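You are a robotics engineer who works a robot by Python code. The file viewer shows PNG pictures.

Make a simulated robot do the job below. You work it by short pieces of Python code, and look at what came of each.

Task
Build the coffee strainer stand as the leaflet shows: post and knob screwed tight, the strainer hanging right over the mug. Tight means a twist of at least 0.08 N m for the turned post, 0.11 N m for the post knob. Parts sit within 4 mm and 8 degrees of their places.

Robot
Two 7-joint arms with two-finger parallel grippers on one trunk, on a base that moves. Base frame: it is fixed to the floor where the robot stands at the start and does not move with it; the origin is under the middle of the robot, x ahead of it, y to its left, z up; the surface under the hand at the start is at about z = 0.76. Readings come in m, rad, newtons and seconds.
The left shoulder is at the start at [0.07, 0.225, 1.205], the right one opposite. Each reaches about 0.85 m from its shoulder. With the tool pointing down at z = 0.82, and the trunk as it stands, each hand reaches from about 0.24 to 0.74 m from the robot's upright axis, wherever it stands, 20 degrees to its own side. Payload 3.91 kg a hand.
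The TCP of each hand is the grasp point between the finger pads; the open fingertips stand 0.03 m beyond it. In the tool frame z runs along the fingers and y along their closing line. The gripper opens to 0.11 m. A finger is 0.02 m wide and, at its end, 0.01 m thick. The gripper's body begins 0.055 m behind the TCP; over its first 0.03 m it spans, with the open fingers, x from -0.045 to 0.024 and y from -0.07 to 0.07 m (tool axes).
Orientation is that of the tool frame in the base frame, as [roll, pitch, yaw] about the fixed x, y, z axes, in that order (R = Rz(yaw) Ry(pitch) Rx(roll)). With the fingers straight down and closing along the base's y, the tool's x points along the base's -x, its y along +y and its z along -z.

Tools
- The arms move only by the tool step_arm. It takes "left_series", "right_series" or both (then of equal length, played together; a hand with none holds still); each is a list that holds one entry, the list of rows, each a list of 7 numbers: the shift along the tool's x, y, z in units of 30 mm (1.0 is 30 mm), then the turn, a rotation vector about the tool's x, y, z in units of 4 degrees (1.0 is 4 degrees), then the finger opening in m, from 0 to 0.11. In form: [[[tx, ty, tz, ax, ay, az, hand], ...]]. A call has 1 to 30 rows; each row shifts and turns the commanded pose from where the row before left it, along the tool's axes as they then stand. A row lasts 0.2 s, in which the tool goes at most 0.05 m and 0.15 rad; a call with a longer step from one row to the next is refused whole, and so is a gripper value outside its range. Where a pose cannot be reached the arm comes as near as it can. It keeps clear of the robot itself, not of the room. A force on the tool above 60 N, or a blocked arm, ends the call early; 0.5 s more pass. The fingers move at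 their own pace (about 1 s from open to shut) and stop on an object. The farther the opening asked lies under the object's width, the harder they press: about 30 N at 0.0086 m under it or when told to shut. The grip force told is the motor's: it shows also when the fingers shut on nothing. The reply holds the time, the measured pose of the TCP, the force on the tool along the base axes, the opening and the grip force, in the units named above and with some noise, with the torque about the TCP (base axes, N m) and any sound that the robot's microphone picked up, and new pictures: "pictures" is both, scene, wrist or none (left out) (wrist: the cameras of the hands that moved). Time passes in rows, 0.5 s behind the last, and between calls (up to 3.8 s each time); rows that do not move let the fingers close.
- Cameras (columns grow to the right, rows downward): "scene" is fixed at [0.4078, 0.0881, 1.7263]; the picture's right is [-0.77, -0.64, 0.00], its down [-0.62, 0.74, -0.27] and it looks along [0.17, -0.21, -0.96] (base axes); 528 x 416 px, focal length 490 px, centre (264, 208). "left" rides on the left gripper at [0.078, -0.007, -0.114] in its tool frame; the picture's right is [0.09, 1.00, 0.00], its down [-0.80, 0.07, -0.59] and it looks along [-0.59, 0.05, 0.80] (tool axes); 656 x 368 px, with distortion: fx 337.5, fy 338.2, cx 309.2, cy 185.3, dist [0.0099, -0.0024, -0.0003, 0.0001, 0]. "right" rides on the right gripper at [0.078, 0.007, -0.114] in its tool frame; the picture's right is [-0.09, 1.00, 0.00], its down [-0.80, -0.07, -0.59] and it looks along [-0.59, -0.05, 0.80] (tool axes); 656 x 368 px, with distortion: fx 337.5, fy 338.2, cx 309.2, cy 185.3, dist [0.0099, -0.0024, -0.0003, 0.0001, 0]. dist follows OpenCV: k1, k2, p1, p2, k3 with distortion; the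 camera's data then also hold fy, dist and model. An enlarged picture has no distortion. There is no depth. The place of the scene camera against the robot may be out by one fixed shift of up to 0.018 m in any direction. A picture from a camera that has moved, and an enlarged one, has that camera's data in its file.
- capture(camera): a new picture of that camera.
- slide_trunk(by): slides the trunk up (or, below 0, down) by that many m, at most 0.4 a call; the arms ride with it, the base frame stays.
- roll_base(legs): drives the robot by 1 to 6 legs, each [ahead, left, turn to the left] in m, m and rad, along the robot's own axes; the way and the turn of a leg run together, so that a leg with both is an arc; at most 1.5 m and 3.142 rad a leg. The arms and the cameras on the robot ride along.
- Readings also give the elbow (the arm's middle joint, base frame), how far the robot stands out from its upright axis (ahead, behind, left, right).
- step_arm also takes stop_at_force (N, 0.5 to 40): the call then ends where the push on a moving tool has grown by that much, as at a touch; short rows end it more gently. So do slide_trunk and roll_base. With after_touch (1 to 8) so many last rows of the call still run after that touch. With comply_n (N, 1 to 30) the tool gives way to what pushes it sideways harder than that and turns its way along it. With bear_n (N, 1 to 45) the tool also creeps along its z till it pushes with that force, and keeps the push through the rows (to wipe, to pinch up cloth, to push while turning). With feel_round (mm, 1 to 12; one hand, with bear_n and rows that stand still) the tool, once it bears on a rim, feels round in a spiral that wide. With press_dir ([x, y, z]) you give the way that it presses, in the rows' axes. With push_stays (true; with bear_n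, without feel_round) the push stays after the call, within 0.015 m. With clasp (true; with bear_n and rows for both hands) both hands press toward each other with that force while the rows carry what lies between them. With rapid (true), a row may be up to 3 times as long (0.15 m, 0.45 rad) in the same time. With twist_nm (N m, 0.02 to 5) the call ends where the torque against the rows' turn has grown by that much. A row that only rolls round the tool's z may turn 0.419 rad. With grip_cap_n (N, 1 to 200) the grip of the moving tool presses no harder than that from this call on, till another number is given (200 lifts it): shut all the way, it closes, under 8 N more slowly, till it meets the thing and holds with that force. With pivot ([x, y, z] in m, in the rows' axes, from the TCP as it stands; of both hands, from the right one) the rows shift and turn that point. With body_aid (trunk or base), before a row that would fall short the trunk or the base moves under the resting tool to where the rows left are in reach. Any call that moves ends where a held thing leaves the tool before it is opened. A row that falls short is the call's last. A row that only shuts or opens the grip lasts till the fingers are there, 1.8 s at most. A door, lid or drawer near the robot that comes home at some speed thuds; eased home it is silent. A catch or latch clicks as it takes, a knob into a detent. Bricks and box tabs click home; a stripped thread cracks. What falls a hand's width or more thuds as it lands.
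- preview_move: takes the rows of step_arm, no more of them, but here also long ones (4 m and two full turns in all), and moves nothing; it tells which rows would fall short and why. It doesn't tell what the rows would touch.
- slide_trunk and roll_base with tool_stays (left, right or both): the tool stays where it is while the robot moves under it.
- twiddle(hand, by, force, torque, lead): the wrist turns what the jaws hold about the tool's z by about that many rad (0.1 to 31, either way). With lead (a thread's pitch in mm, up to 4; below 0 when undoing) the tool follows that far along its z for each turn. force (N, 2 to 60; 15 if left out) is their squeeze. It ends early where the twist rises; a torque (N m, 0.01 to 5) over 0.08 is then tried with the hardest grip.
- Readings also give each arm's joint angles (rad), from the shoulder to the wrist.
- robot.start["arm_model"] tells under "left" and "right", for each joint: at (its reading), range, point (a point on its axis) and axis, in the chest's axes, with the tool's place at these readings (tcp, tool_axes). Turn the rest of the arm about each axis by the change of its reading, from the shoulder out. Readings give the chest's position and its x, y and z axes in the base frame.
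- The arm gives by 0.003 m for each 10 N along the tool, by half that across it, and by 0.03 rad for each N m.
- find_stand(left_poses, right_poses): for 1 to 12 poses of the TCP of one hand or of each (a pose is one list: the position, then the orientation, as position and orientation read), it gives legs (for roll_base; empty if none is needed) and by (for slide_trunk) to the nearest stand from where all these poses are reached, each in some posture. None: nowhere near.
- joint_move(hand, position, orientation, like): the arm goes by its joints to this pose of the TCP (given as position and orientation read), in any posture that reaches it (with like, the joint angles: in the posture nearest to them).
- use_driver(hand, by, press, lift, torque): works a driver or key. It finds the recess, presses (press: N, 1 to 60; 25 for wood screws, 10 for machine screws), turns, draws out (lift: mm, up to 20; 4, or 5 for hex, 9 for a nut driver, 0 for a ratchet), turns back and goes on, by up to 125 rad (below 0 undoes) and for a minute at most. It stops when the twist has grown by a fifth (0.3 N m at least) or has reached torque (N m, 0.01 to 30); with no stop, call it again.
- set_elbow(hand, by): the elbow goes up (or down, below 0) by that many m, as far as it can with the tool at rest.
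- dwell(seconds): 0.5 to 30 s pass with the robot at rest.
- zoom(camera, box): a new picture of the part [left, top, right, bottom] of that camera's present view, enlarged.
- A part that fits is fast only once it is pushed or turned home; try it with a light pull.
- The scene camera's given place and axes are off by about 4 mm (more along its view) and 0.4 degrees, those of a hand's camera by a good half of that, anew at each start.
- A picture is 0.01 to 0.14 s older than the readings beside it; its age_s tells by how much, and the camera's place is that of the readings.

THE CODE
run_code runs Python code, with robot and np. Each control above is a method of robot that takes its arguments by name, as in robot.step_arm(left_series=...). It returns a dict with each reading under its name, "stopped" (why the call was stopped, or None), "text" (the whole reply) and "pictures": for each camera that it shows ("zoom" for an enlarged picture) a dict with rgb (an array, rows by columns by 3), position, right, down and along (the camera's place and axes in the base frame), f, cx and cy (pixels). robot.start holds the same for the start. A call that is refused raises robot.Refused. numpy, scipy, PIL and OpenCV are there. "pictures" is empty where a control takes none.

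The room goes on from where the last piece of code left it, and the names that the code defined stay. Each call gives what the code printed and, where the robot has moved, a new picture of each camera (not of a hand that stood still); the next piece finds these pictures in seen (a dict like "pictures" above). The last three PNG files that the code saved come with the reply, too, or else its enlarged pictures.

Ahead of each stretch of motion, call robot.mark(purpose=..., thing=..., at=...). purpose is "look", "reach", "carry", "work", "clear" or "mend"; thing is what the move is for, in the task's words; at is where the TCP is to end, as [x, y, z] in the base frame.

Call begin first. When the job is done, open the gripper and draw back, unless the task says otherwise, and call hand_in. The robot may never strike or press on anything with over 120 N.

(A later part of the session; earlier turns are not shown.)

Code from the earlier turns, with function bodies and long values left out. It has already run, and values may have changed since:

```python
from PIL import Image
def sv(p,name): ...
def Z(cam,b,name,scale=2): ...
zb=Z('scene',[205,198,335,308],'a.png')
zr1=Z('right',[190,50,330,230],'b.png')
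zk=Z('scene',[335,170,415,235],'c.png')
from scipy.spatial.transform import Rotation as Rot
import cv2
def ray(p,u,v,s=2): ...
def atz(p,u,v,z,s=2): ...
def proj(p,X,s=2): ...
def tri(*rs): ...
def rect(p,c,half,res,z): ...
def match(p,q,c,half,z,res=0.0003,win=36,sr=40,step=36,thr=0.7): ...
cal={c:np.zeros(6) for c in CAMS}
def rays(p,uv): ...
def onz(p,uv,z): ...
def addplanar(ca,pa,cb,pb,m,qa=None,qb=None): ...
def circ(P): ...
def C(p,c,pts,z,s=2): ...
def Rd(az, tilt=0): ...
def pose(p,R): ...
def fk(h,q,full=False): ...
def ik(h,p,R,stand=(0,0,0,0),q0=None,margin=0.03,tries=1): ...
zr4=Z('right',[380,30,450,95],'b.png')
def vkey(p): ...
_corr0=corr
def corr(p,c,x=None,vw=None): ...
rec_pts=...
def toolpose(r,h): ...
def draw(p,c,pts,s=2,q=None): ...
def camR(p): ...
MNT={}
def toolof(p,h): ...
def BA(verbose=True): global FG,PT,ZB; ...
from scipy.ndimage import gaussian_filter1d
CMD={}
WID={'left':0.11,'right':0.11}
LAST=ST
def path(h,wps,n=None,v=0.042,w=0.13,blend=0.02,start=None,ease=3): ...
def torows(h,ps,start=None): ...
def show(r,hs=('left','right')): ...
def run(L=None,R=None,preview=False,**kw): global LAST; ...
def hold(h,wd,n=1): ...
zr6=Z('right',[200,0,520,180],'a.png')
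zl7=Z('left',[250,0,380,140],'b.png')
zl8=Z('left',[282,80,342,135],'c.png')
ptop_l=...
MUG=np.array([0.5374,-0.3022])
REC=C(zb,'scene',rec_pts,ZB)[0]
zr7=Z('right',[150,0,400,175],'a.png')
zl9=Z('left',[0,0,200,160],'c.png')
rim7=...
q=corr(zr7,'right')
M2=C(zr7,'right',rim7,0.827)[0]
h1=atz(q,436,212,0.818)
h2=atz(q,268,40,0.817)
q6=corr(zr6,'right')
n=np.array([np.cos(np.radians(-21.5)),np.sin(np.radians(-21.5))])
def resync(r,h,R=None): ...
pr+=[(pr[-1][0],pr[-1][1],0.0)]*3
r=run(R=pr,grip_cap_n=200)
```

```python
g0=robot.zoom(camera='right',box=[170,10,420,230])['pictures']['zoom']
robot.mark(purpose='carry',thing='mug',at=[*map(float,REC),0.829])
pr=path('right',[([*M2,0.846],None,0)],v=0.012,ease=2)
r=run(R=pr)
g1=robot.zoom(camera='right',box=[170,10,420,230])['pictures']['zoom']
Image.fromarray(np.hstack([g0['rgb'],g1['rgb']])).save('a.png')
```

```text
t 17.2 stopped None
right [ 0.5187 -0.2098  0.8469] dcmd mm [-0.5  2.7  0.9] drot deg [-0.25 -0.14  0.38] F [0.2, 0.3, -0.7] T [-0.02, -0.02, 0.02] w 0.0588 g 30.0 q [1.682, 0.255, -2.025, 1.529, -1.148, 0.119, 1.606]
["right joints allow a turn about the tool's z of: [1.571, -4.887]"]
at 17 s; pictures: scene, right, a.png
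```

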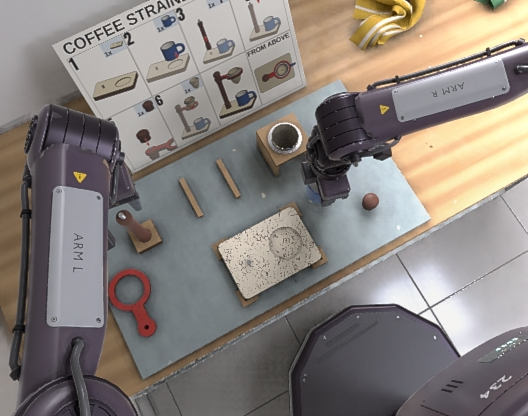

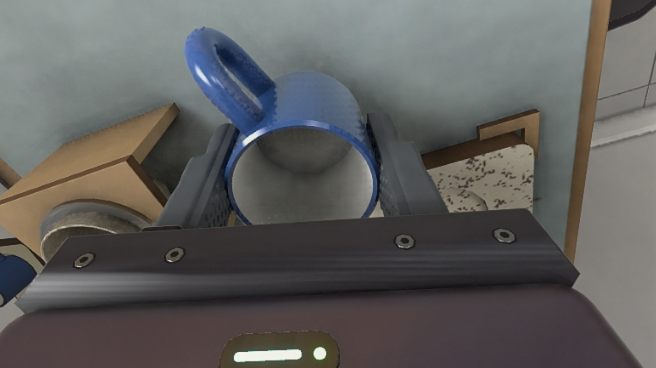

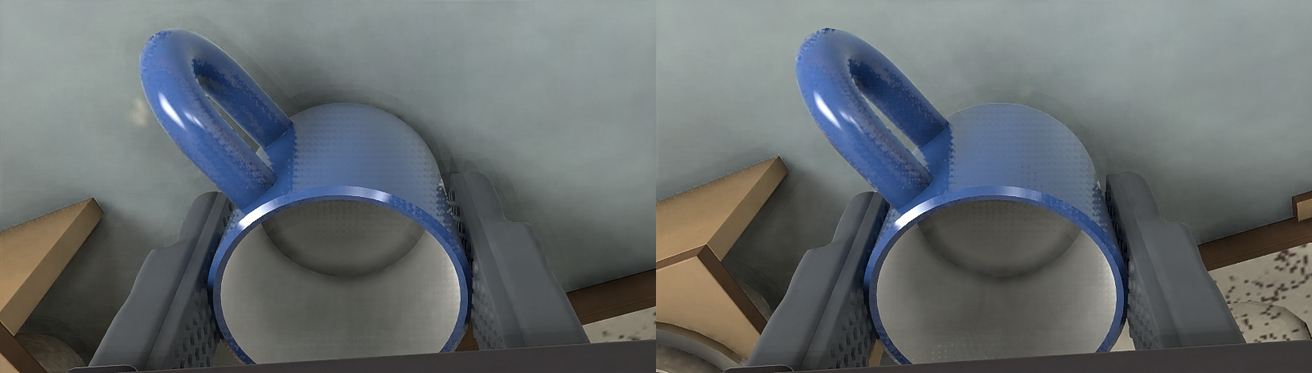

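```python
def toolcam(p,h):
    """picture with its camera expressed in the tool frame (calibrated)"""
    t=np.array([0.078,0.007 if h=='right' else -0.007,-0.114]);t,Rm=MNT[h]
    q=dict(p);q['position']=t;q['right'],q['down'],q['along']=Rm.T
    return _corr0(q,h,cal[h])
qt=toolcam(g1,'right')
rimg=[(864,290),(885,232),(935,196),(990,185),(1050,194),(1105,232),(1127,290),(1118,335),(880,345)]
for z in [-0.010,-0.012,-0.014]: print(z,circ([atz(qt,u-656,v,z,1) for u,v in rimg]))
hh=[atz(qt,u-656,v,-0.004,1) for u,v in ((912,197),(830,110))];print([np.degrees(np.arctan2(h[1],h[0])) for h in hh])
pr=path('right',[([0.512,-0.15,0.850],Rd(223),0),([*REC,0.846],Rd(214),0),([*REC,0.839],Rd(214),0)],v=0.025,blend=0.008)
r=run(R=pr)
g2=Z('right',[170,0,470,230],'a.png')
```

```text
-0.01 (array([-0.0024, -0.0002]), np.float64(0.06), 0.19)
-0.012 (array([-0.0009, -0.0001]), np.float64(0.0589), 0.19)
-0.014 (array([0.0006, 0.0001]), np.float64(0.0577), 0.19)
[np.float64(-33.584616695864895), np.float64(-32.95939599933988)]
t 19.2 stopped None
right [ 0.5061 -0.0832  0.8384] dcmd mm [ 0.   2.5 -0.6] drot deg [0.16 0.04 0.35] F [0.5, 0.7, -1.0] T [0.03, 0.02, 0.01] w 0.0588 g 30.2 q [1.566, -0.033, -1.895, 1.405, -1.246, 0.045, 2.108]
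["right joints allow a turn about the tool's z of: [0.873, -3.316]"]
at 19 s; pictures: scene, right, a.png
```

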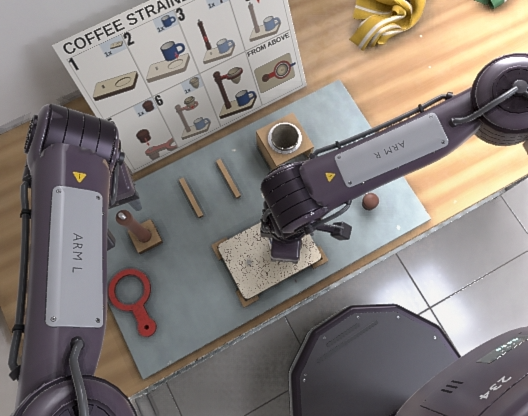

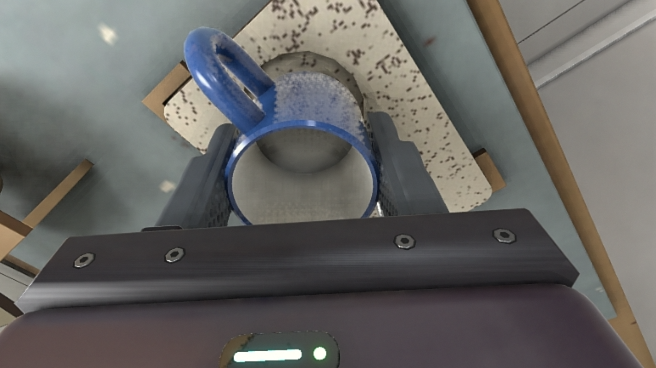

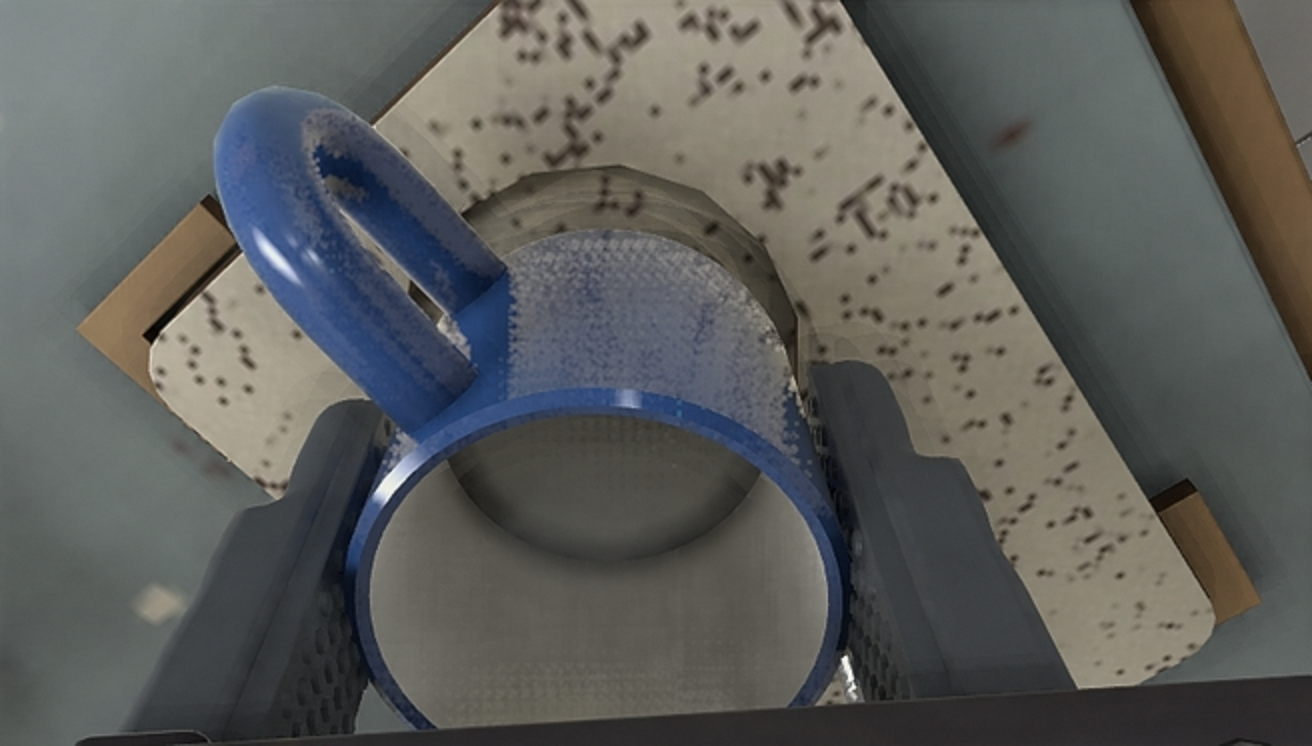

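```python
qt=toolcam(g2,'right')
recp=[(475,205),(545,172),(620,166),(700,189),(762,243),(800,317),(408,285)]
for z in [0.052,0.054,0.056]: print('rec',z,circ([atz(qt,u,v,z) for u,v in recp]))
for z in [0.047,0.049,0.051]: print('foot',z,circ([atz(qt,u,v,z) for u,v in [(505,258),(550,236),(600,228),(660,235),(720,265),(765,310),(790,360)]]))
for z in [-0.010,-0.012]: print('rim',z,circ([atz(qt,u,v,z) for u,v in [(346,590),(365,505),(420,440),(510,400),(600,388),(700,400),(780,447),(835,520),(850,590),(838,660),(360,665)]]))
e=atz(qt,1150,500,0.054)-atz(qt,841,0,0.054);print('edge az in tool',np.degrees(np.arctan2(-e[1],-e[0])))
print('D corner',atz(corr(g2,'right'),77,328,0.772),'B',atz(corr(g2,'right'),1261,601,0.772),toolof(g2,'right')[0])
```

```text
rec 0.052 (array([-0.    , -0.0009]), np.float64(0.0665), 0.14)
rec 0.054 (array([-0.001, -0.001]), np.float64(0.0673), 0.14)
rec 0.056 (array([-0.0019, -0.0011]), np.float64(0.0681), 0.14)
foot 0.047 (array([-0.0043,  0.0002]), np.float64(0.0597), 0.15)
foot 0.049 (array([-0.0053,  0.0001]), np.float64(0.0604), 0.15)
foot 0.051 (array([-0.0063, -0.0001]), np.float64(0.0612), 0.15)
rim -0.01 (array([-0.0023, -0.0002]), np.float64(0.06), 0.24)
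rim -0.012 (array([-0.0008, -0.    ]), np.float64(0.0588), 0.24)
edge az in tool -34.25863765056604
D corner [ 0.5491 -0.1659  0.772 ] B [0.4888 0.0601 0.772 ] [ 0.5052 -0.0849  0.8401]
at 19 s; pictures: none, as the robot has not moved
```

```python
p,R=CMD['right'];t=p+R@[0.0024,-0.0009,0]
pr=[(np.r_[t[:2],z],Rd(214.7),0.0) for z in (0.837,0.834,0.8315,0.8295,0.828,0.8265,0.825)]
r=run(R=pr,stop_at_force=4)
g3=Z('right',[170,0,470,230],'a.png')
```

```text
t 20.9 stopped stopped in row 6 (right hand): the force on the tool changed by as much as was asked; the commanded pose now lies on the row's line, as far along as the tool got
right [ 0.5044 -0.0874  0.829 ] dcmd mm [-0.2  0.4  4. ] drot deg [0.09 0.13 0.17] F [-0.1, -0.7, -0.7] T [-0.02, 0.02, 0.03] w 0.0588 g 29.7 q [1.548, -0.03, -1.909, 1.396, -1.232, 0.033, 2.087]
["right joints allow a turn about the tool's z of: [1.047, -3.316]", "stopped in row 6 (right hand): the force on the tool changed by as much as was asked; the commanded pose now lies on the row's line, as far along as the tool got"]
at 21 s; pictures: scene, right, a.png
```

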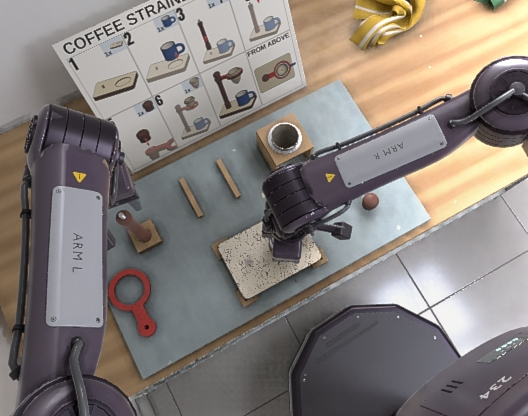

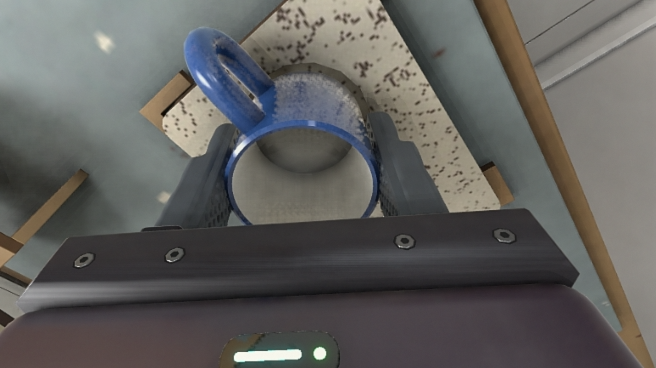

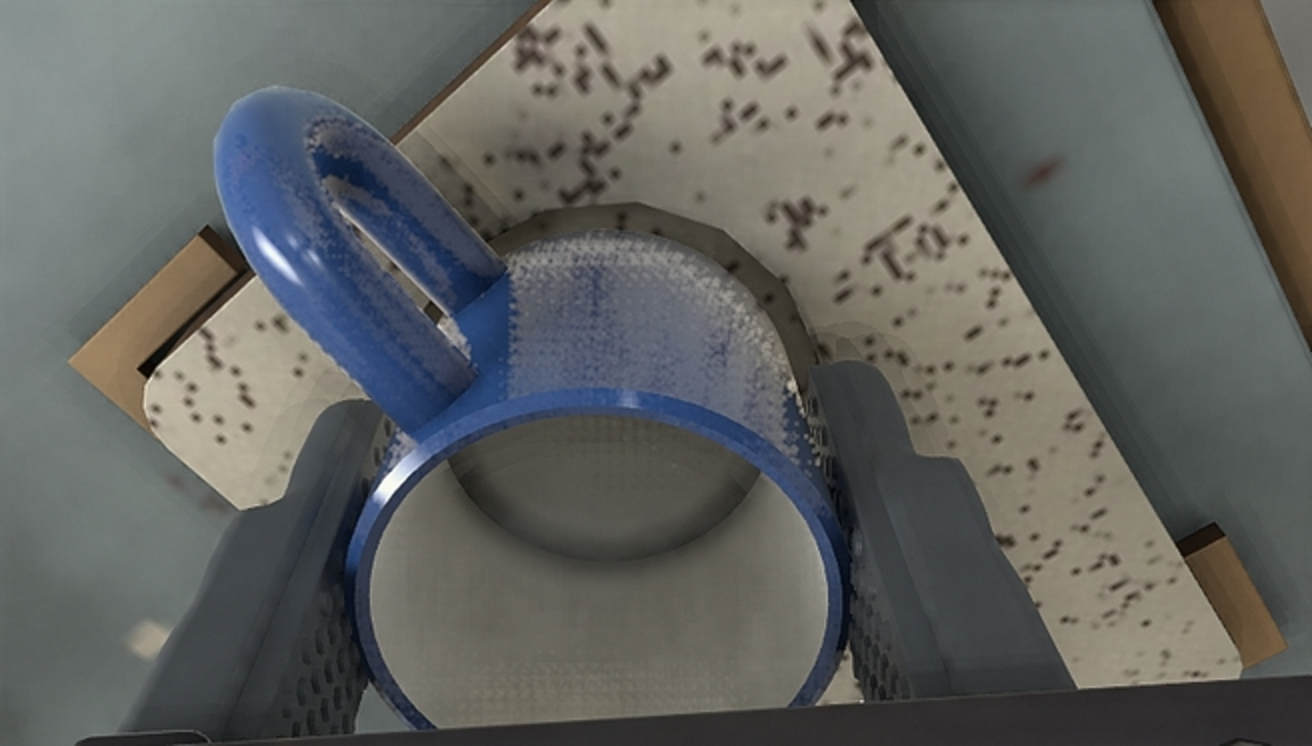

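```python
CMD['right']=(np.r_[CMD['right'][0][:2],0.829],CMD['right'][1])
kn_s=[(475,292),(550,322),(581,395),(550,470),(470,503),(395,468),(366,400),(398,325)]
print('knob',tri(ray(corr(zk,'scene'),473,397),ray(corr(zr1,'right'),717,164),ray(corr(zr4,'right'),652,393),ray(corr(zr6,'right'),1170,460)))
for az in (20,60,100,140):
    print(az,robot.find_stand(left_poses=[pose([0.429,-0.261,0.803],Rd(az)),pose([0.429,-0.261,0.90],Rd(az)),pose([0.44,-0.2,1.03],Rd(az))])['text'].replace('\n',' '))
for p,az,t in (([0.50,-0.102,0.97],249,55),([0.59,-0.38,0.97],270,55),([0.60,-0.36,0.98],275,45),([0.635,-0.24,0.87],249,0),([0.506,-0.086,1.06],249,0)):
    print(p,az,t,robot.find_stand(right_poses=[pose(p,Rd(az,t))])['text'].replace('\n',' '))
stand=(0.072,-0.021,-0.311,0.002)
for h,p,R in (('left',[0.429,-0.261,0.803],Rd(60)),('right',[0.60,-0.36,0.98],Rd(275,45)),('right',[0.50,-0.102,0.97],Rd(249,55)),('left',[0.535,-0.011,1.0],Rd(60))):
    e,q,pts=ik(h,p,R,stand,q0=LAST[h+'_joint angles'],margin=0.08);print(h,round(e*1000,1),q,'elbow',pts[3],'wrist',pts[4],pts[5])
```

```text
knob (array([ 0.4291, -0.2604,  0.789 ]), [0.43, 0.5, 0.46, 0.59])
20 legs: [[-0.075, -0.15, 0.0], [0.0, 0.0, -0.262]] by: 0.0
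60 legs: [[-0.075, -0.15, 0.0], [0.0, 0.0, -0.262]] by: 0.0
100 legs: [[0.0, -0.075, 0.0], [0.0, 0.0, -0.524]] by: 0.0
140 legs: [[0.0, -0.075, 0.0], [0.0, 0.0, -0.524]] by: 0.0
[0.5, -0.102, 0.97] 249 55 legs: [] by: 0.0
[0.59, -0.38, 0.97] 270 55 legs: [[0.0, 0.0, 0.524]] by: 0.0
[0.6, -0.36, 0.98] 275 45 legs: [[0.0, 0.0, 0.524]] by: 0.0
[0.635, -0.24, 0.87] 249 0 legs: [[0.0, 0.0, 0.262]] by: 0.0
[0.506, -0.086, 1.06] 249 0 legs: [] by: 0.0
left 0.1 [ 1.6642 -0.3214 -2.2197  1.2745 -0.9351  0.2744  1.4428] elbow [ 0.4385 -0.0163  1.2226] wrist [ 0.4103 -0.253   1.0652] [ 0.429  -0.2609  0.9929]
right 0.1 [ 1.7642  0.3614 -2.3093  0.7975 -0.8956  1.3653  0.3491] elbow [ 0.3095 -0.429   1.2505] wrist [ 0.5832 -0.4582  1.174 ] [ 0.6116 -0.4938  1.1144]
right 0.0 [ 1.5068  0.7562 -1.7885  1.9731 -0.435   0.1672  1.2747] elbow [ 0.2296 -0.5077  1.1894] wrist [ 0.4121 -0.2977  1.1243] [ 0.4443 -0.2474  1.0789]
left 0.0 [ 2.3403  0.5125 -2.3385  1.9995 -1.0027  0.4662  1.1488] elbow [0.4395 0.2403 1.3849] wrist [ 0.5015 -0.0075  1.257 ] [ 0.5349 -0.011   1.1899]
at 21 s; pictures: scene
```

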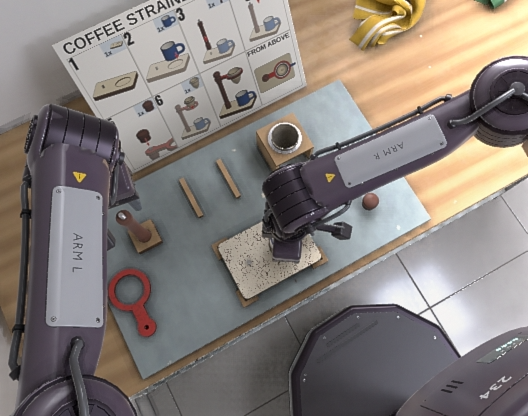

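```python
def pv(Lw=None,Rw=None):
    a={}
    if Lw: a['left_series']=[torows('left',[(np.array(p,float),R,0.05) for p,R in Lw])]
    if Rw: a['right_series']=[torows('right',[(np.array(p,float),R,0.09) for p,R in Rw])]
    print(robot.preview_move(**a)['text'])
W=([0.50,-0.48,1.0],Rd(260,20))
print('R:');pv([([0.535,-0.011,1.05],Rd(120)),([0.526,-0.037,1.03],Rd(69)),([0.43,-0.2,1.02],Rd(69)),([0.429,-0.2605,0.9],Rd(69)),([0.429,-0.2605,0.803],Rd(69))],[W]*5)
print('R2:');pv([([0.535,-0.011,1.05],Rd(120)),([0.535,-0.011,0.99],Rd(69)),([0.535,-0.011,0.99],Rd(-20)),([0.535,-0.011,0.99],Rd(-100))],[([0.5,-0.2,1.0],Rd(249,20))]+[([0.50,-0.102,0.965],Rd(249,58))]*3)
print('L:');pv([([0.526,-0.037,1.05],Rd(100)),([0.42,-0.02,1.0],Rd(140,40)),([0.44,-0.06,0.97],Rd(150,65)),([0.44,-0.06,0.97],Rd(150,65)),([0.44,-0.06,0.97],Rd(150,65))],[([0.43,-0.26,0.95],Rd(260)),([0.43,-0.26,1.02],Rd(260)),([0.535,-0.011,1.0],Rd(300)),([0.535,-0.011,1.0],Rd(380)),([0.535,-0.011,1.0],Rd(460))])
print('strainer:');pv(None,[([0.55,-0.2,0.95],Rd(249)),([0.635,-0.24,0.866],Rd(249)),([0.635,-0.24,0.95],Rd(249)),([0.506,-0.086,1.07],Rd(249))])
```

```text
R:
every row is in reach
R2:
every row is in reach
L:
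left hand would fall short: row 2, 3, 4, 5 (row 2: joint 4, 5 at its end (1 is at the shoulder); short by 0.041 m and 0.332 rad; the last pose is in reach with the trunk moved by 0.05 m; with body_aid the robot looks for a place from which the rows are in reach)
strainer:
every row is in reach
at 21 s; pictures: scene
```

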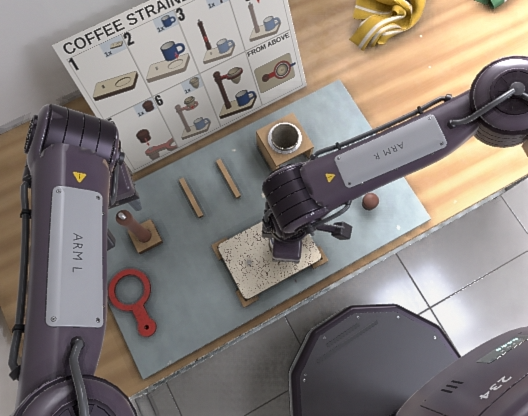

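```python
for h in MNT:
    print(h,MNT[h][0])
P,R=toolpose(LAST,'left');print('left now',P-CMD['left'][0],np.degrees(Rot.from_matrix(R@CMD['left'][1].T).as_rotvec()))
zl10=robot.zoom(camera='left',box=[250,0,380,140])['pictures']['zoom']
for p in (zl7,zl9,zl10):
    Pt,Rt=toolof(p,'left');print(Pt-CMD['left'][0],np.degrees(Rot.from_matrix(Rt@CMD['left'][1].T).as_rotvec()))
qt=toolcam(zl8,'left')
for z in (0.054,0.055,0.056): print('stud top',z,atz(qt,654,595,z))
for z in (0.071,0.072,0.073): print('shoulder',z,circ([atz(qt,u,v,z) for u,v in ptop_l]))
qt=toolcam(zl7,'left')
for z in (0.216,0.217,0.218):
    B=np.array([atz(qt,u,v,z) for u,v in [(477,88),(781,69),(780,374),(506,389)]]);print('block',B.mean(0),np.linalg.norm(B-np.roll(B,1,0),axis=1))
WAIT=([0.59,-0.44,0.97],Rd(275,30))
p,R=CMD['right']
pr=hold('right',0.085,1)
WID['right']=0.085
pr+=path('right',[([*p[:2],0.895],R,0.085),([0.54,-0.22,0.95],Rd(245,10),0.1),(*WAIT,0.11)],blend=0.02)
run(R=pr,preview=True)
print(atz(corr(robot.start['pictures']['scene'],'scene'),305,88,0.77,1))
```

```text
left [ 0.0773 -0.0083 -0.1125]
right [ 0.0765  0.0068 -0.1133]
left now [-0.0023  0.0016  0.001 ] [-0.2852  0.0318  0.2293]
[-0.0021  0.0027  0.0012] [-0.3655  0.0374  0.1983]
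[-0.001   0.0035  0.0016] [-0.3075  0.0245  0.1938]
[-0.0009  0.0034  0.0015] [-0.2996  0.0381  0.2002]
stud top 0.054 [-0.0029 -0.0001  0.054 ]
stud top 0.055 [-0.0034 -0.      0.055 ]
stud top 0.056 [-0.0039  0.      0.056 ]
shoulder 0.071 (array([-0.0029, -0.0001]), np.float64(0.0257), 0.11)
shoulder 0.072 (array([-0.0034, -0.    ]), np.float64(0.0259), 0.11)
shoulder 0.073 (array([-0.0038,  0.    ]), np.float64(0.026), 0.11)
block [-0.0029  0.0004  0.216 ] [0.0493 0.0497 0.0494 0.0493]
block [-0.0032  0.0005  0.217 ] [0.0495 0.0499 0.0496 0.0494]
block [-0.0034  0.0005  0.218 ] [0.0496 0.05   0.0497 0.0496]
15 rows: every row is in reach
[ 0.6914 -0.3806  0.77  ]
at 21 s; pictures: scene, 086_zoom.png
```

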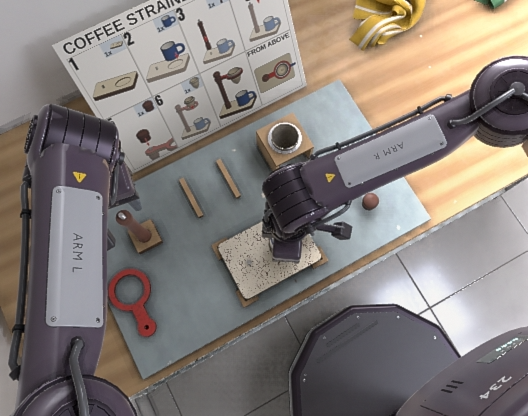

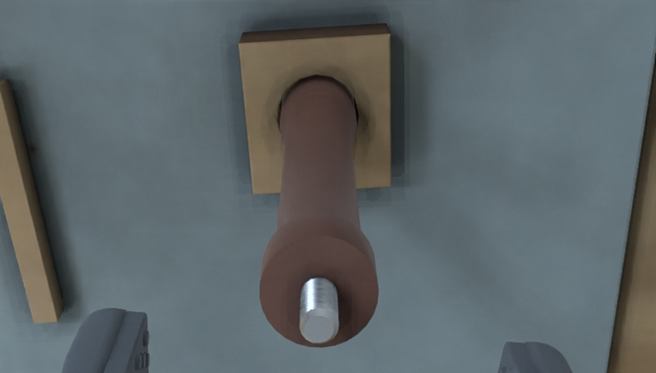

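```python
MNT['left']=(np.array([0.078,-0.007,-0.114]),MNT['left'][1]);MNT['right']=(np.array([0.078,0.007,-0.114]),MNT['right'][1])
BA()
Pl=np.mean([toolof(p,'left')[0] for p in (zl7,zl9,zl10)]+[toolpose(LAST,'left')[0]],0);Rl=toolof(zl10,'left')[1]
CMD['left']=(Pl,Rl)
qt=toolcam(zl8,'left');c=circ([atz(qt,u,v,0.072) for u,v in ptop_l]);print(c)
G=Pl+Rl@[c[0][0],c[0][1],0.072];print('post shoulder',G,PT['ptop'])
robot.mark(purpose='clear',thing='mug',at=WAIT[0])
pl=hold('left',0.06,1)+path('left',[([*G[:2],0.98],Rd(150),0.06),([*G[:2],G[2]-0.008],Rd(150),0.06)],n=len(pr)-1,blend=0.008)
r=run(pl,pr)
```

```text
scene [-4.5669 -5.5344  5.7732] [-0.1664  0.0239 -0.0222]
left [-1.798  -1.6129  2.2894] [ 0.0272  0.0493 -0.0594]
right [ 2.8158  1.3681 -0.5095] [ 0.1459 -0.0178 -0.1811]
 view [ 0.2953 -0.3186  1.1263] [-0.44  0.29 -0.91 -0.31 -1.16 -0.26]
 view [ 0.3059 -0.2173  1.1275] [ 0.33 -0.21  0.89  0.98  0.51 -0.73]
 view [0.4145 0.1351 1.1639] [-0.04  0.04  0.26 -0.21 -0.04 -0.09]
 view [ 0.5053 -0.0173  1.1641] [ 0.08  0.16 -0.22 -0.27  0.49  0.34]
 view [0.652  0.1149 1.1185] [-0.11 -0.18  0.04  0.39 -0.12 -0.28]
ZB 0.7862152733436277 FG [0.0097 0.0555 0.0295] cost 32.376144302738375
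A [ 0.4207 -0.1161  0.7715] [0.2, 0.2]
B [0.4889 0.0582 0.7732] [0.34, 0.19, 0.36]
C [0.6166 0.0082 0.7725] [0.08, 0.04, 0.04]
D [ 0.5484 -0.1663  0.7732] [0.5, 0.29, 0.25, 0.15, 0.12]
stud [ 0.5345 -0.0116  0.7995] [0.0, 0.0]
b1 [0.6931 0.0649 0.789 ] [0.11, 0.03, 0.23, 0.11]
b2 [0.7114 0.1111 0.7881] [0.2, 0.09, 0.11, 0.27]
b3 [0.7571 0.093  0.7885] [0.12, 0.12, 0.2]
b4 [0.739 0.047 0.789] [0.21, 0.24, 0.02, 0.15]
spot [ 0.5237 -0.1909  0.7681] [0.18, 0.23, 0.09, 0.17]
spot2 [ 0.4449 -0.0451  0.7688] [0.28, 0.28]
st1 [ 0.58   -0.262   0.8337] [0.01, 0.01]
st2 [ 0.6106 -0.1842  0.8326] [0.11, 0.11]
spot3 [ 0.6044 -0.1381  0.7686] [0.61, 0.07, 0.1, 0.38, 0.17]
nk1 [0.638  0.1772 0.7781] [0.21, 0.21]
nk2 [0.6461 0.1984 0.7774] [0.01, 0.01]
ptop [0.7252 0.0796 0.9507] [0.06, 0.06]
(array([-0.0033, -0.    ]), np.float64(0.026), 0.11)
post shoulder [0.7265 0.0799 0.9332] [0.7252 0.0796 0.9507]
t 25.4 stopped None
left [0.7262 0.0793 0.9273] dcmd mm [-0.3 -0.6  2.1] drot deg [-0.29  0.03  0.23] F [0.1, -0.2, 0.4] T [-0.01, 0.0, -0.01] w 0.0599 g 0.0 q [1.927, 0.569, -2.295, 1.234, -1.155, 0.452, 2.014]
right [ 0.5917 -0.4391  0.9706] dcmd mm [1.7 0.9 0.6] drot deg [-0.23  0.31  0.1 ] F [-1.2, -0.3, 0.6] T [0.0, 0.0, 0.03] w 0.1101 g 0.0 q [1.857, 0.342, -2.51, 0.77, -0.984, 1.288, 0.202]
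["left joints allow a turn about the tool's z of: [5.061, -1.047]", "right joints allow a turn about the tool's z of: [3.142, -3.316]"]
at 25 s; pictures: scene, right, left
```

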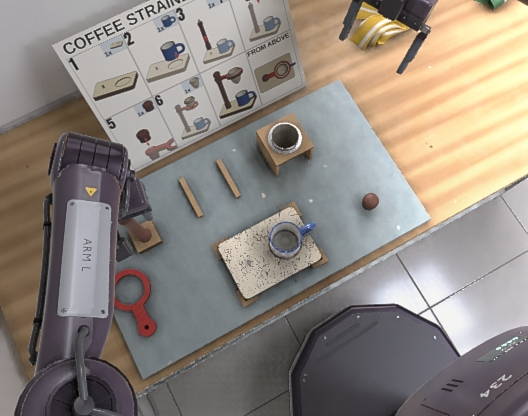

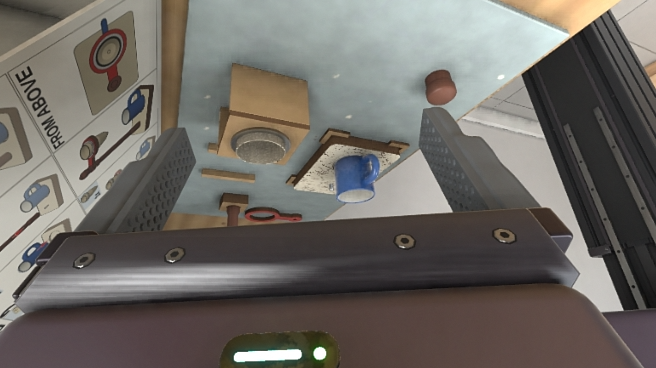

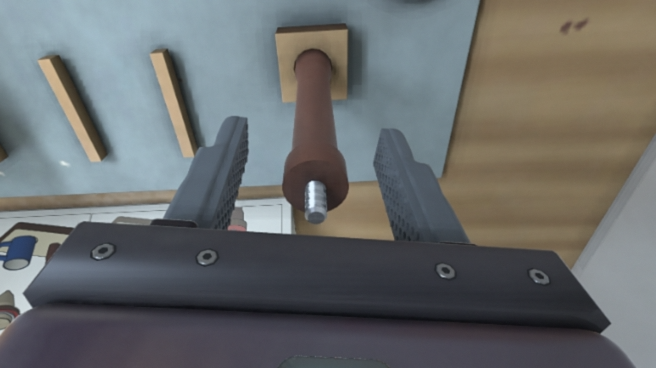

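```python
zl11=Z('left',[250,110,380,235],'a.png')
zl12=robot.zoom(camera='left',box=[260,15,370,115])['pictures']['zoom'];sv(zl12,'d.png')
zb2=Z('scene',[205,198,335,308],'b.png')
zr8=Z('right',[285,135,395,210],'c.png')
print(LAST['left_orientation'])
Pt,Rt=toolof(zl11,'left');print(Pt-CMD['left'][0],np.degrees(Rot.from_matrix(Rt@CMD['left'][1].T).as_rotvec()))
```

```text
[-3.137, 0.002, 2.622]
[-0.     -0.0017  0.0022] [-0.349   0.0048  0.1599]
at 25 s; pictures: d.png, b.png, c.png
```

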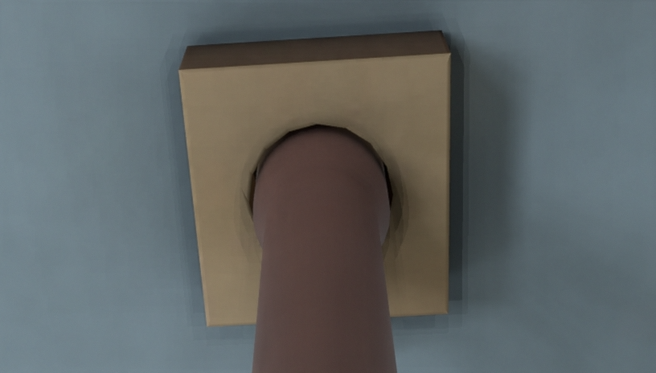

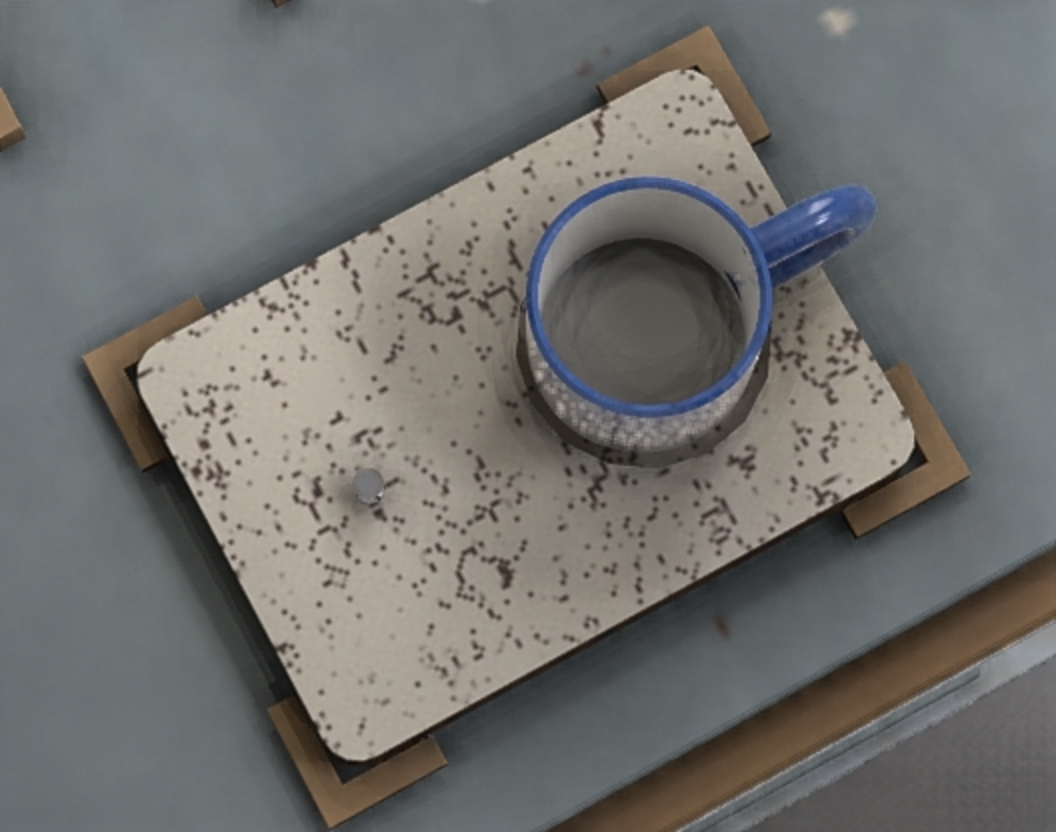

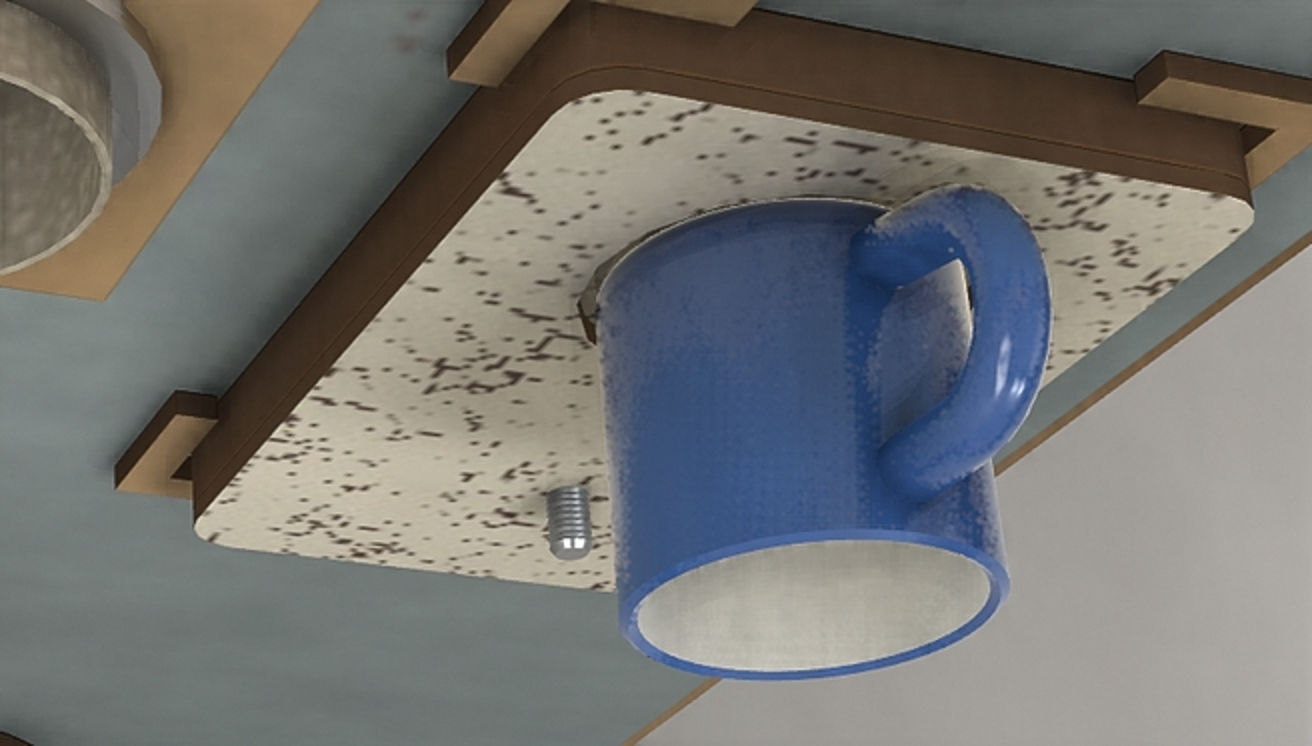

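```python
REC=C(zb,'scene',rec_pts,ZB)[0];STUD=PT['stud'].copy()
mr=[(650,177),(720,197),(762,250),(773,300),(757,360),(705,405),(650,417),(590,402),(542,355),(526,295),(545,232),(595,190)]
mr8=[(618,615),(660,572),(760,540),(870,529),(970,545),(1010,580),(975,630),(880,668),(780,681),(680,670)]
for z in (0.840,0.842,0.844): print(z,C(zb2,'scene',mr,z),C(zr8,'right',mr8,z),REC)
mc=C(zb2,'scene',mr,0.842)[0];q=corr(zb2,'scene')
print([np.degrees(np.arctan2(*(atz(q,u,v,z)[:2]-mc)[::-1])) for u,v,z in ((760,240,0.834),(870,200,0.825))])
print('stud in right',proj(corr(zr8,'right'),STUD),proj(corr(zr8,'right'),[*STUD[:2],ZB]))
zl11=Z('left',[250,110,380,235],'a.png')
```

```text
0.84 (array([ 0.5067, -0.0863]), np.float64(0.0599), 0.2) (array([ 0.5085, -0.0872]), np.float64(0.0601), 0.28) [ 0.5061 -0.0865]
0.842 (array([ 0.5065, -0.0859]), np.float64(0.0597), 0.19) (array([ 0.5094, -0.0922]), np.float64(0.0595), 0.28) [ 0.5061 -0.0865]
0.844 (array([ 0.5063, -0.0855]), np.float64(0.0596), 0.19) (array([ 0.5103, -0.0971]), np.float64(0.0588), 0.28) [ 0.5061 -0.0865]
[np.float64(-110.19450788772727), np.float64(-113.29016221732326)]
stud in right [585.2426 566.1408] [579.6357 498.2769]
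at 25 s; pictures: a.png
```

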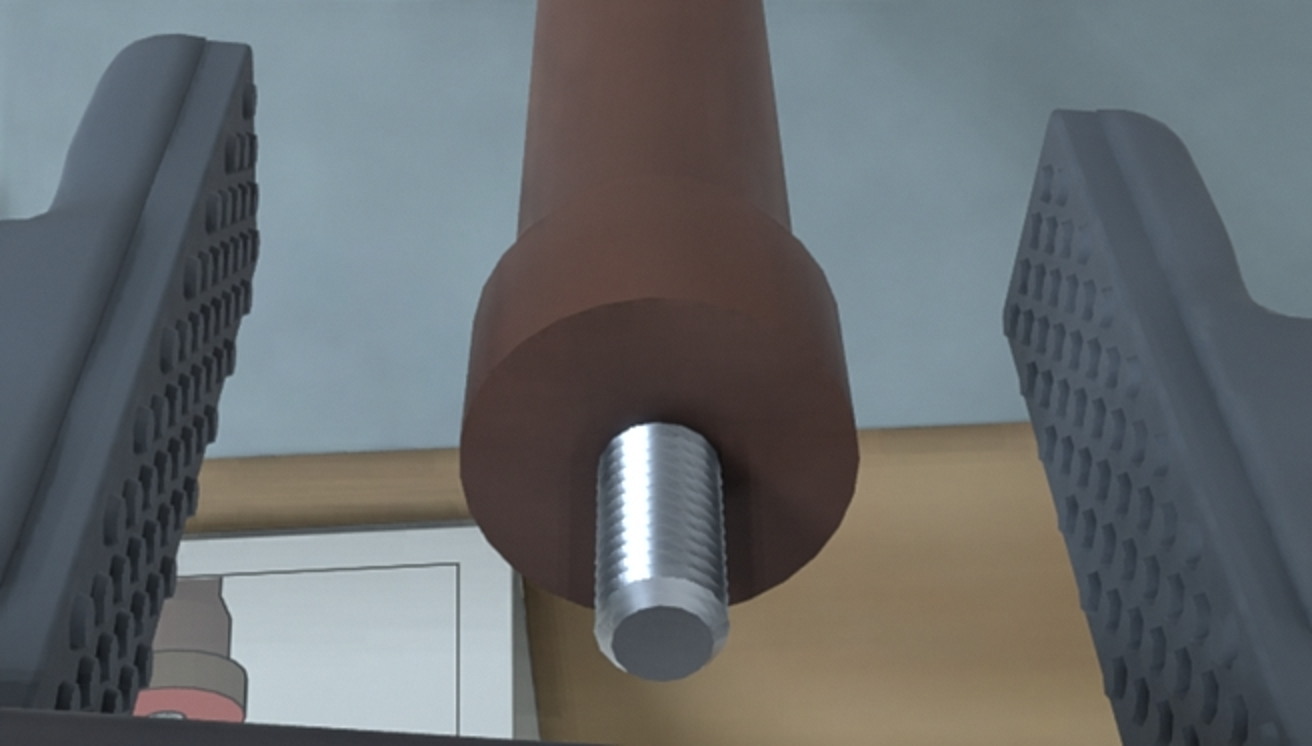

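```python
qt=toolcam(zl11,'left')
sh=[(460,462),(480,390),(560,318),(655,298),(750,318),(835,395),(859,460),(845,510),(800,570),(750,597),(560,596),(475,520)]
for z in (-0.008,-0.007,-0.006,-0.005): print(z,circ([atz(qt,u,v,z) for u,v in sh]),atz(qt,662,643,z-0.0175))
qb=toolcam(zl12,'left')
for z in (0.137,0.138,0.139):
    B=np.array([atz(qb,u,v,z,1) for u,v in [(178,70),(450,54),(447,313),(206,326)]]);print('block',B.mean(0),np.linalg.norm(B-np.roll(B,1,0),axis=1))
    print(circ([atz(qb,u,v,z,1) for u,v in [(253,200),(262,162),(290,134),(320,127),(350,134),(378,160),(390,198)]]))
# thread pitch from the stud's shading
im=zl11['rgb'].astype(float).mean(-1)
zs_=np.arange(-0.0215,-0.008,0.00005)
for ang in (-50,-35,30,45):
    X=np.stack([np.full_like(zs_,0.004*np.cos(np.radians(ang))),np.full_like(zs_,0.004*np.sin(np.radians(ang))),zs_],1)
    uv=proj(qt,X,1).astype(np.float32);s=cv2.remap(im.astype(np.float32),uv[None,:,0],uv[None,:,1],cv2.INTER_LINEAR)[0]
    s=s-gaussian_filter1d(s,25);F=abs(np.fft.rfft(s*np.hanning(len(s)),8192));k=F[60:].argmax()+60;print(ang,'pitch mm',8192/k*0.05)
```

```text
-0.008 (array([0.0006, 0.0005]), np.float64(0.0253), 0.13) [ 0.0013  0.0004 -0.0255]
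-0.007 (array([-0.0001,  0.0006]), np.float64(0.0256), 0.14) [ 0.0004  0.0005 -0.0245]
-0.006 (array([-0.0009,  0.0007]), np.float64(0.0258), 0.14) [-0.0005  0.0006 -0.0235]
-0.005 (array([-0.0016,  0.0007]), np.float64(0.0261), 0.14) [-0.0014  0.0007 -0.0225]
block [0.0005 0.001  0.137 ] [0.0495 0.0497 0.0494 0.0496]
(array([0.0006, 0.0011]), np.float64(0.0265), 0.12)
block [0.0002 0.001  0.138 ] [0.0497 0.0499 0.0496 0.0498]
(array([0.0003, 0.0011]), np.float64(0.0266), 0.12)
block [-0.0001  0.001   0.139 ] [0.0499 0.0501 0.0498 0.05  ]
(array([-0.0001,  0.0012]), np.float64(0.0267), 0.12)
-50 pitch mm 3.385123966942149
-35 pitch mm 1.2487804878048783
30 pitch mm 1.252599388379205
45 pitch mm 1.2641975308641975
at 25 s; pictures: none, as the robot has not moved
```

```python
p,R=CMD['left'];t=p+R@[-0.0004,0.0007,0]
robot.mark(purpose='reach',thing='turned post',at=list(map(float,t)))
r=run(L=[(t,R,0.06),(t,R,0.0),(t,R,0.0),(t,R,0.0)])
assert r['stopped'] is None and 0.02<r['left_width']<0.028 and r['left_grasp_force']>25
gp0=robot.zoom(camera='left',box=[230,15,400,235])['pictures']['zoom']
robot.mark(purpose='carry',thing='turned post',at=[*map(float,STUD[:2]),0.96])
pl=path('left',[([*t[:2],0.975],R,0),([0.62,0.03,0.98],R,0),([*STUD[:2],0.976],R,0),([*STUD[:2],0.964],R,0)],v=0.026,blend=0.006)
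print(len(pl));print(np.array([x[0] for x in pl[:6]]))
r=run(L=pl)
```

```text
t 27.1 stopped None
left [0.727  0.0784 0.9268] dcmd mm [-0.2 -1.9  1.6] drot deg [-0.03  0.02  0.17] F [-0.1, 0.7, 2.9] T [0.02, 0.0, 0.01] w 0.025 g 29.5 q [1.927, 0.564, -2.295, 1.23, -1.157, 0.449, 2.014]
["left joints allow a turn about the tool's z of: [5.061, -1.047]"]
13
[[0.7272 0.0803 0.9335]
 [0.7272 0.0803 0.9502]
 [0.7249 0.0792 0.9728]
 [0.7043 0.0696 0.9761]
 [0.6816 0.0589 0.9771]
 [0.659  0.0483 0.9782]]
t 30.9 stopped None
left [ 0.5346 -0.0113  0.9656] dcmd mm [0.1 0.3 1.6] drot deg [-0.03  0.02  0.17] F [-0.2, 0.0, -0.1] T [0.0, -0.03, -0.02] w 0.025 g 29.4 q [2.026, 0.653, -2.025, 1.974, -1.276, 0.257, 2.641]
["left joints allow a turn about the tool's z of: [5.76, -0.349]"]
at 31 s; pictures: scene, left, 097_zoom.png
```

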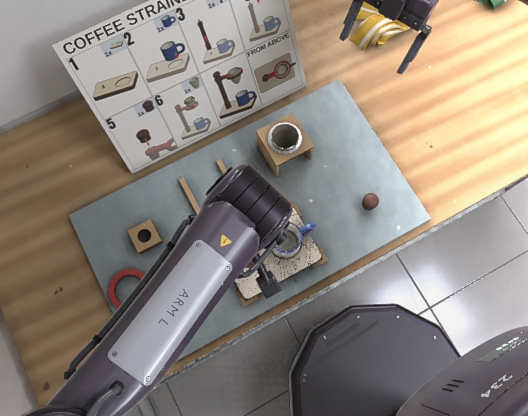

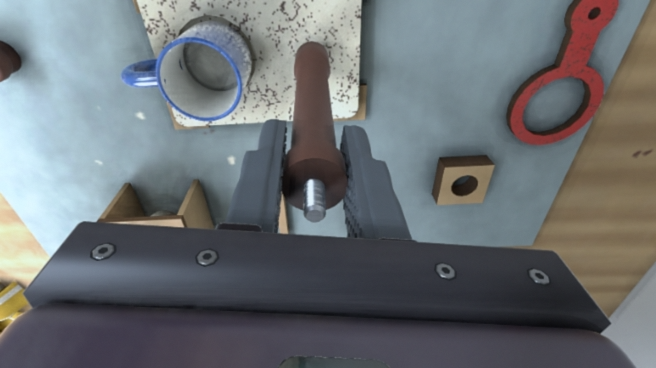

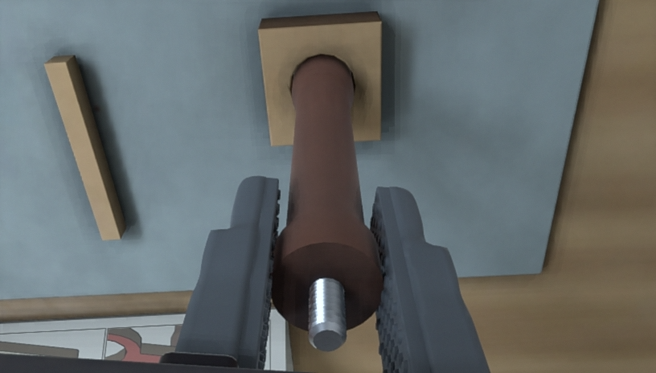

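```python
zl13=Z('left',[250,5,375,90],'a.png')
zr9=Z('right',[300,160,400,222],'b.png')
zl14=robot.zoom(camera='left',box=[150,0,375,135])['pictures']['zoom']
Pt,Rt=toolof(zl13,'left');print(Pt-CMD['left'][0],np.degrees(Rot.from_matrix(Rt@CMD['left'][1].T).as_rotvec()))
zl15=Z('left',[250,110,380,235],'c.png')
```

```text
[ 0.0004 -0.0016  0.0007] [-0.03   -0.0855  0.1599]
at 31 s; pictures: a.png, b.png, c.png
```

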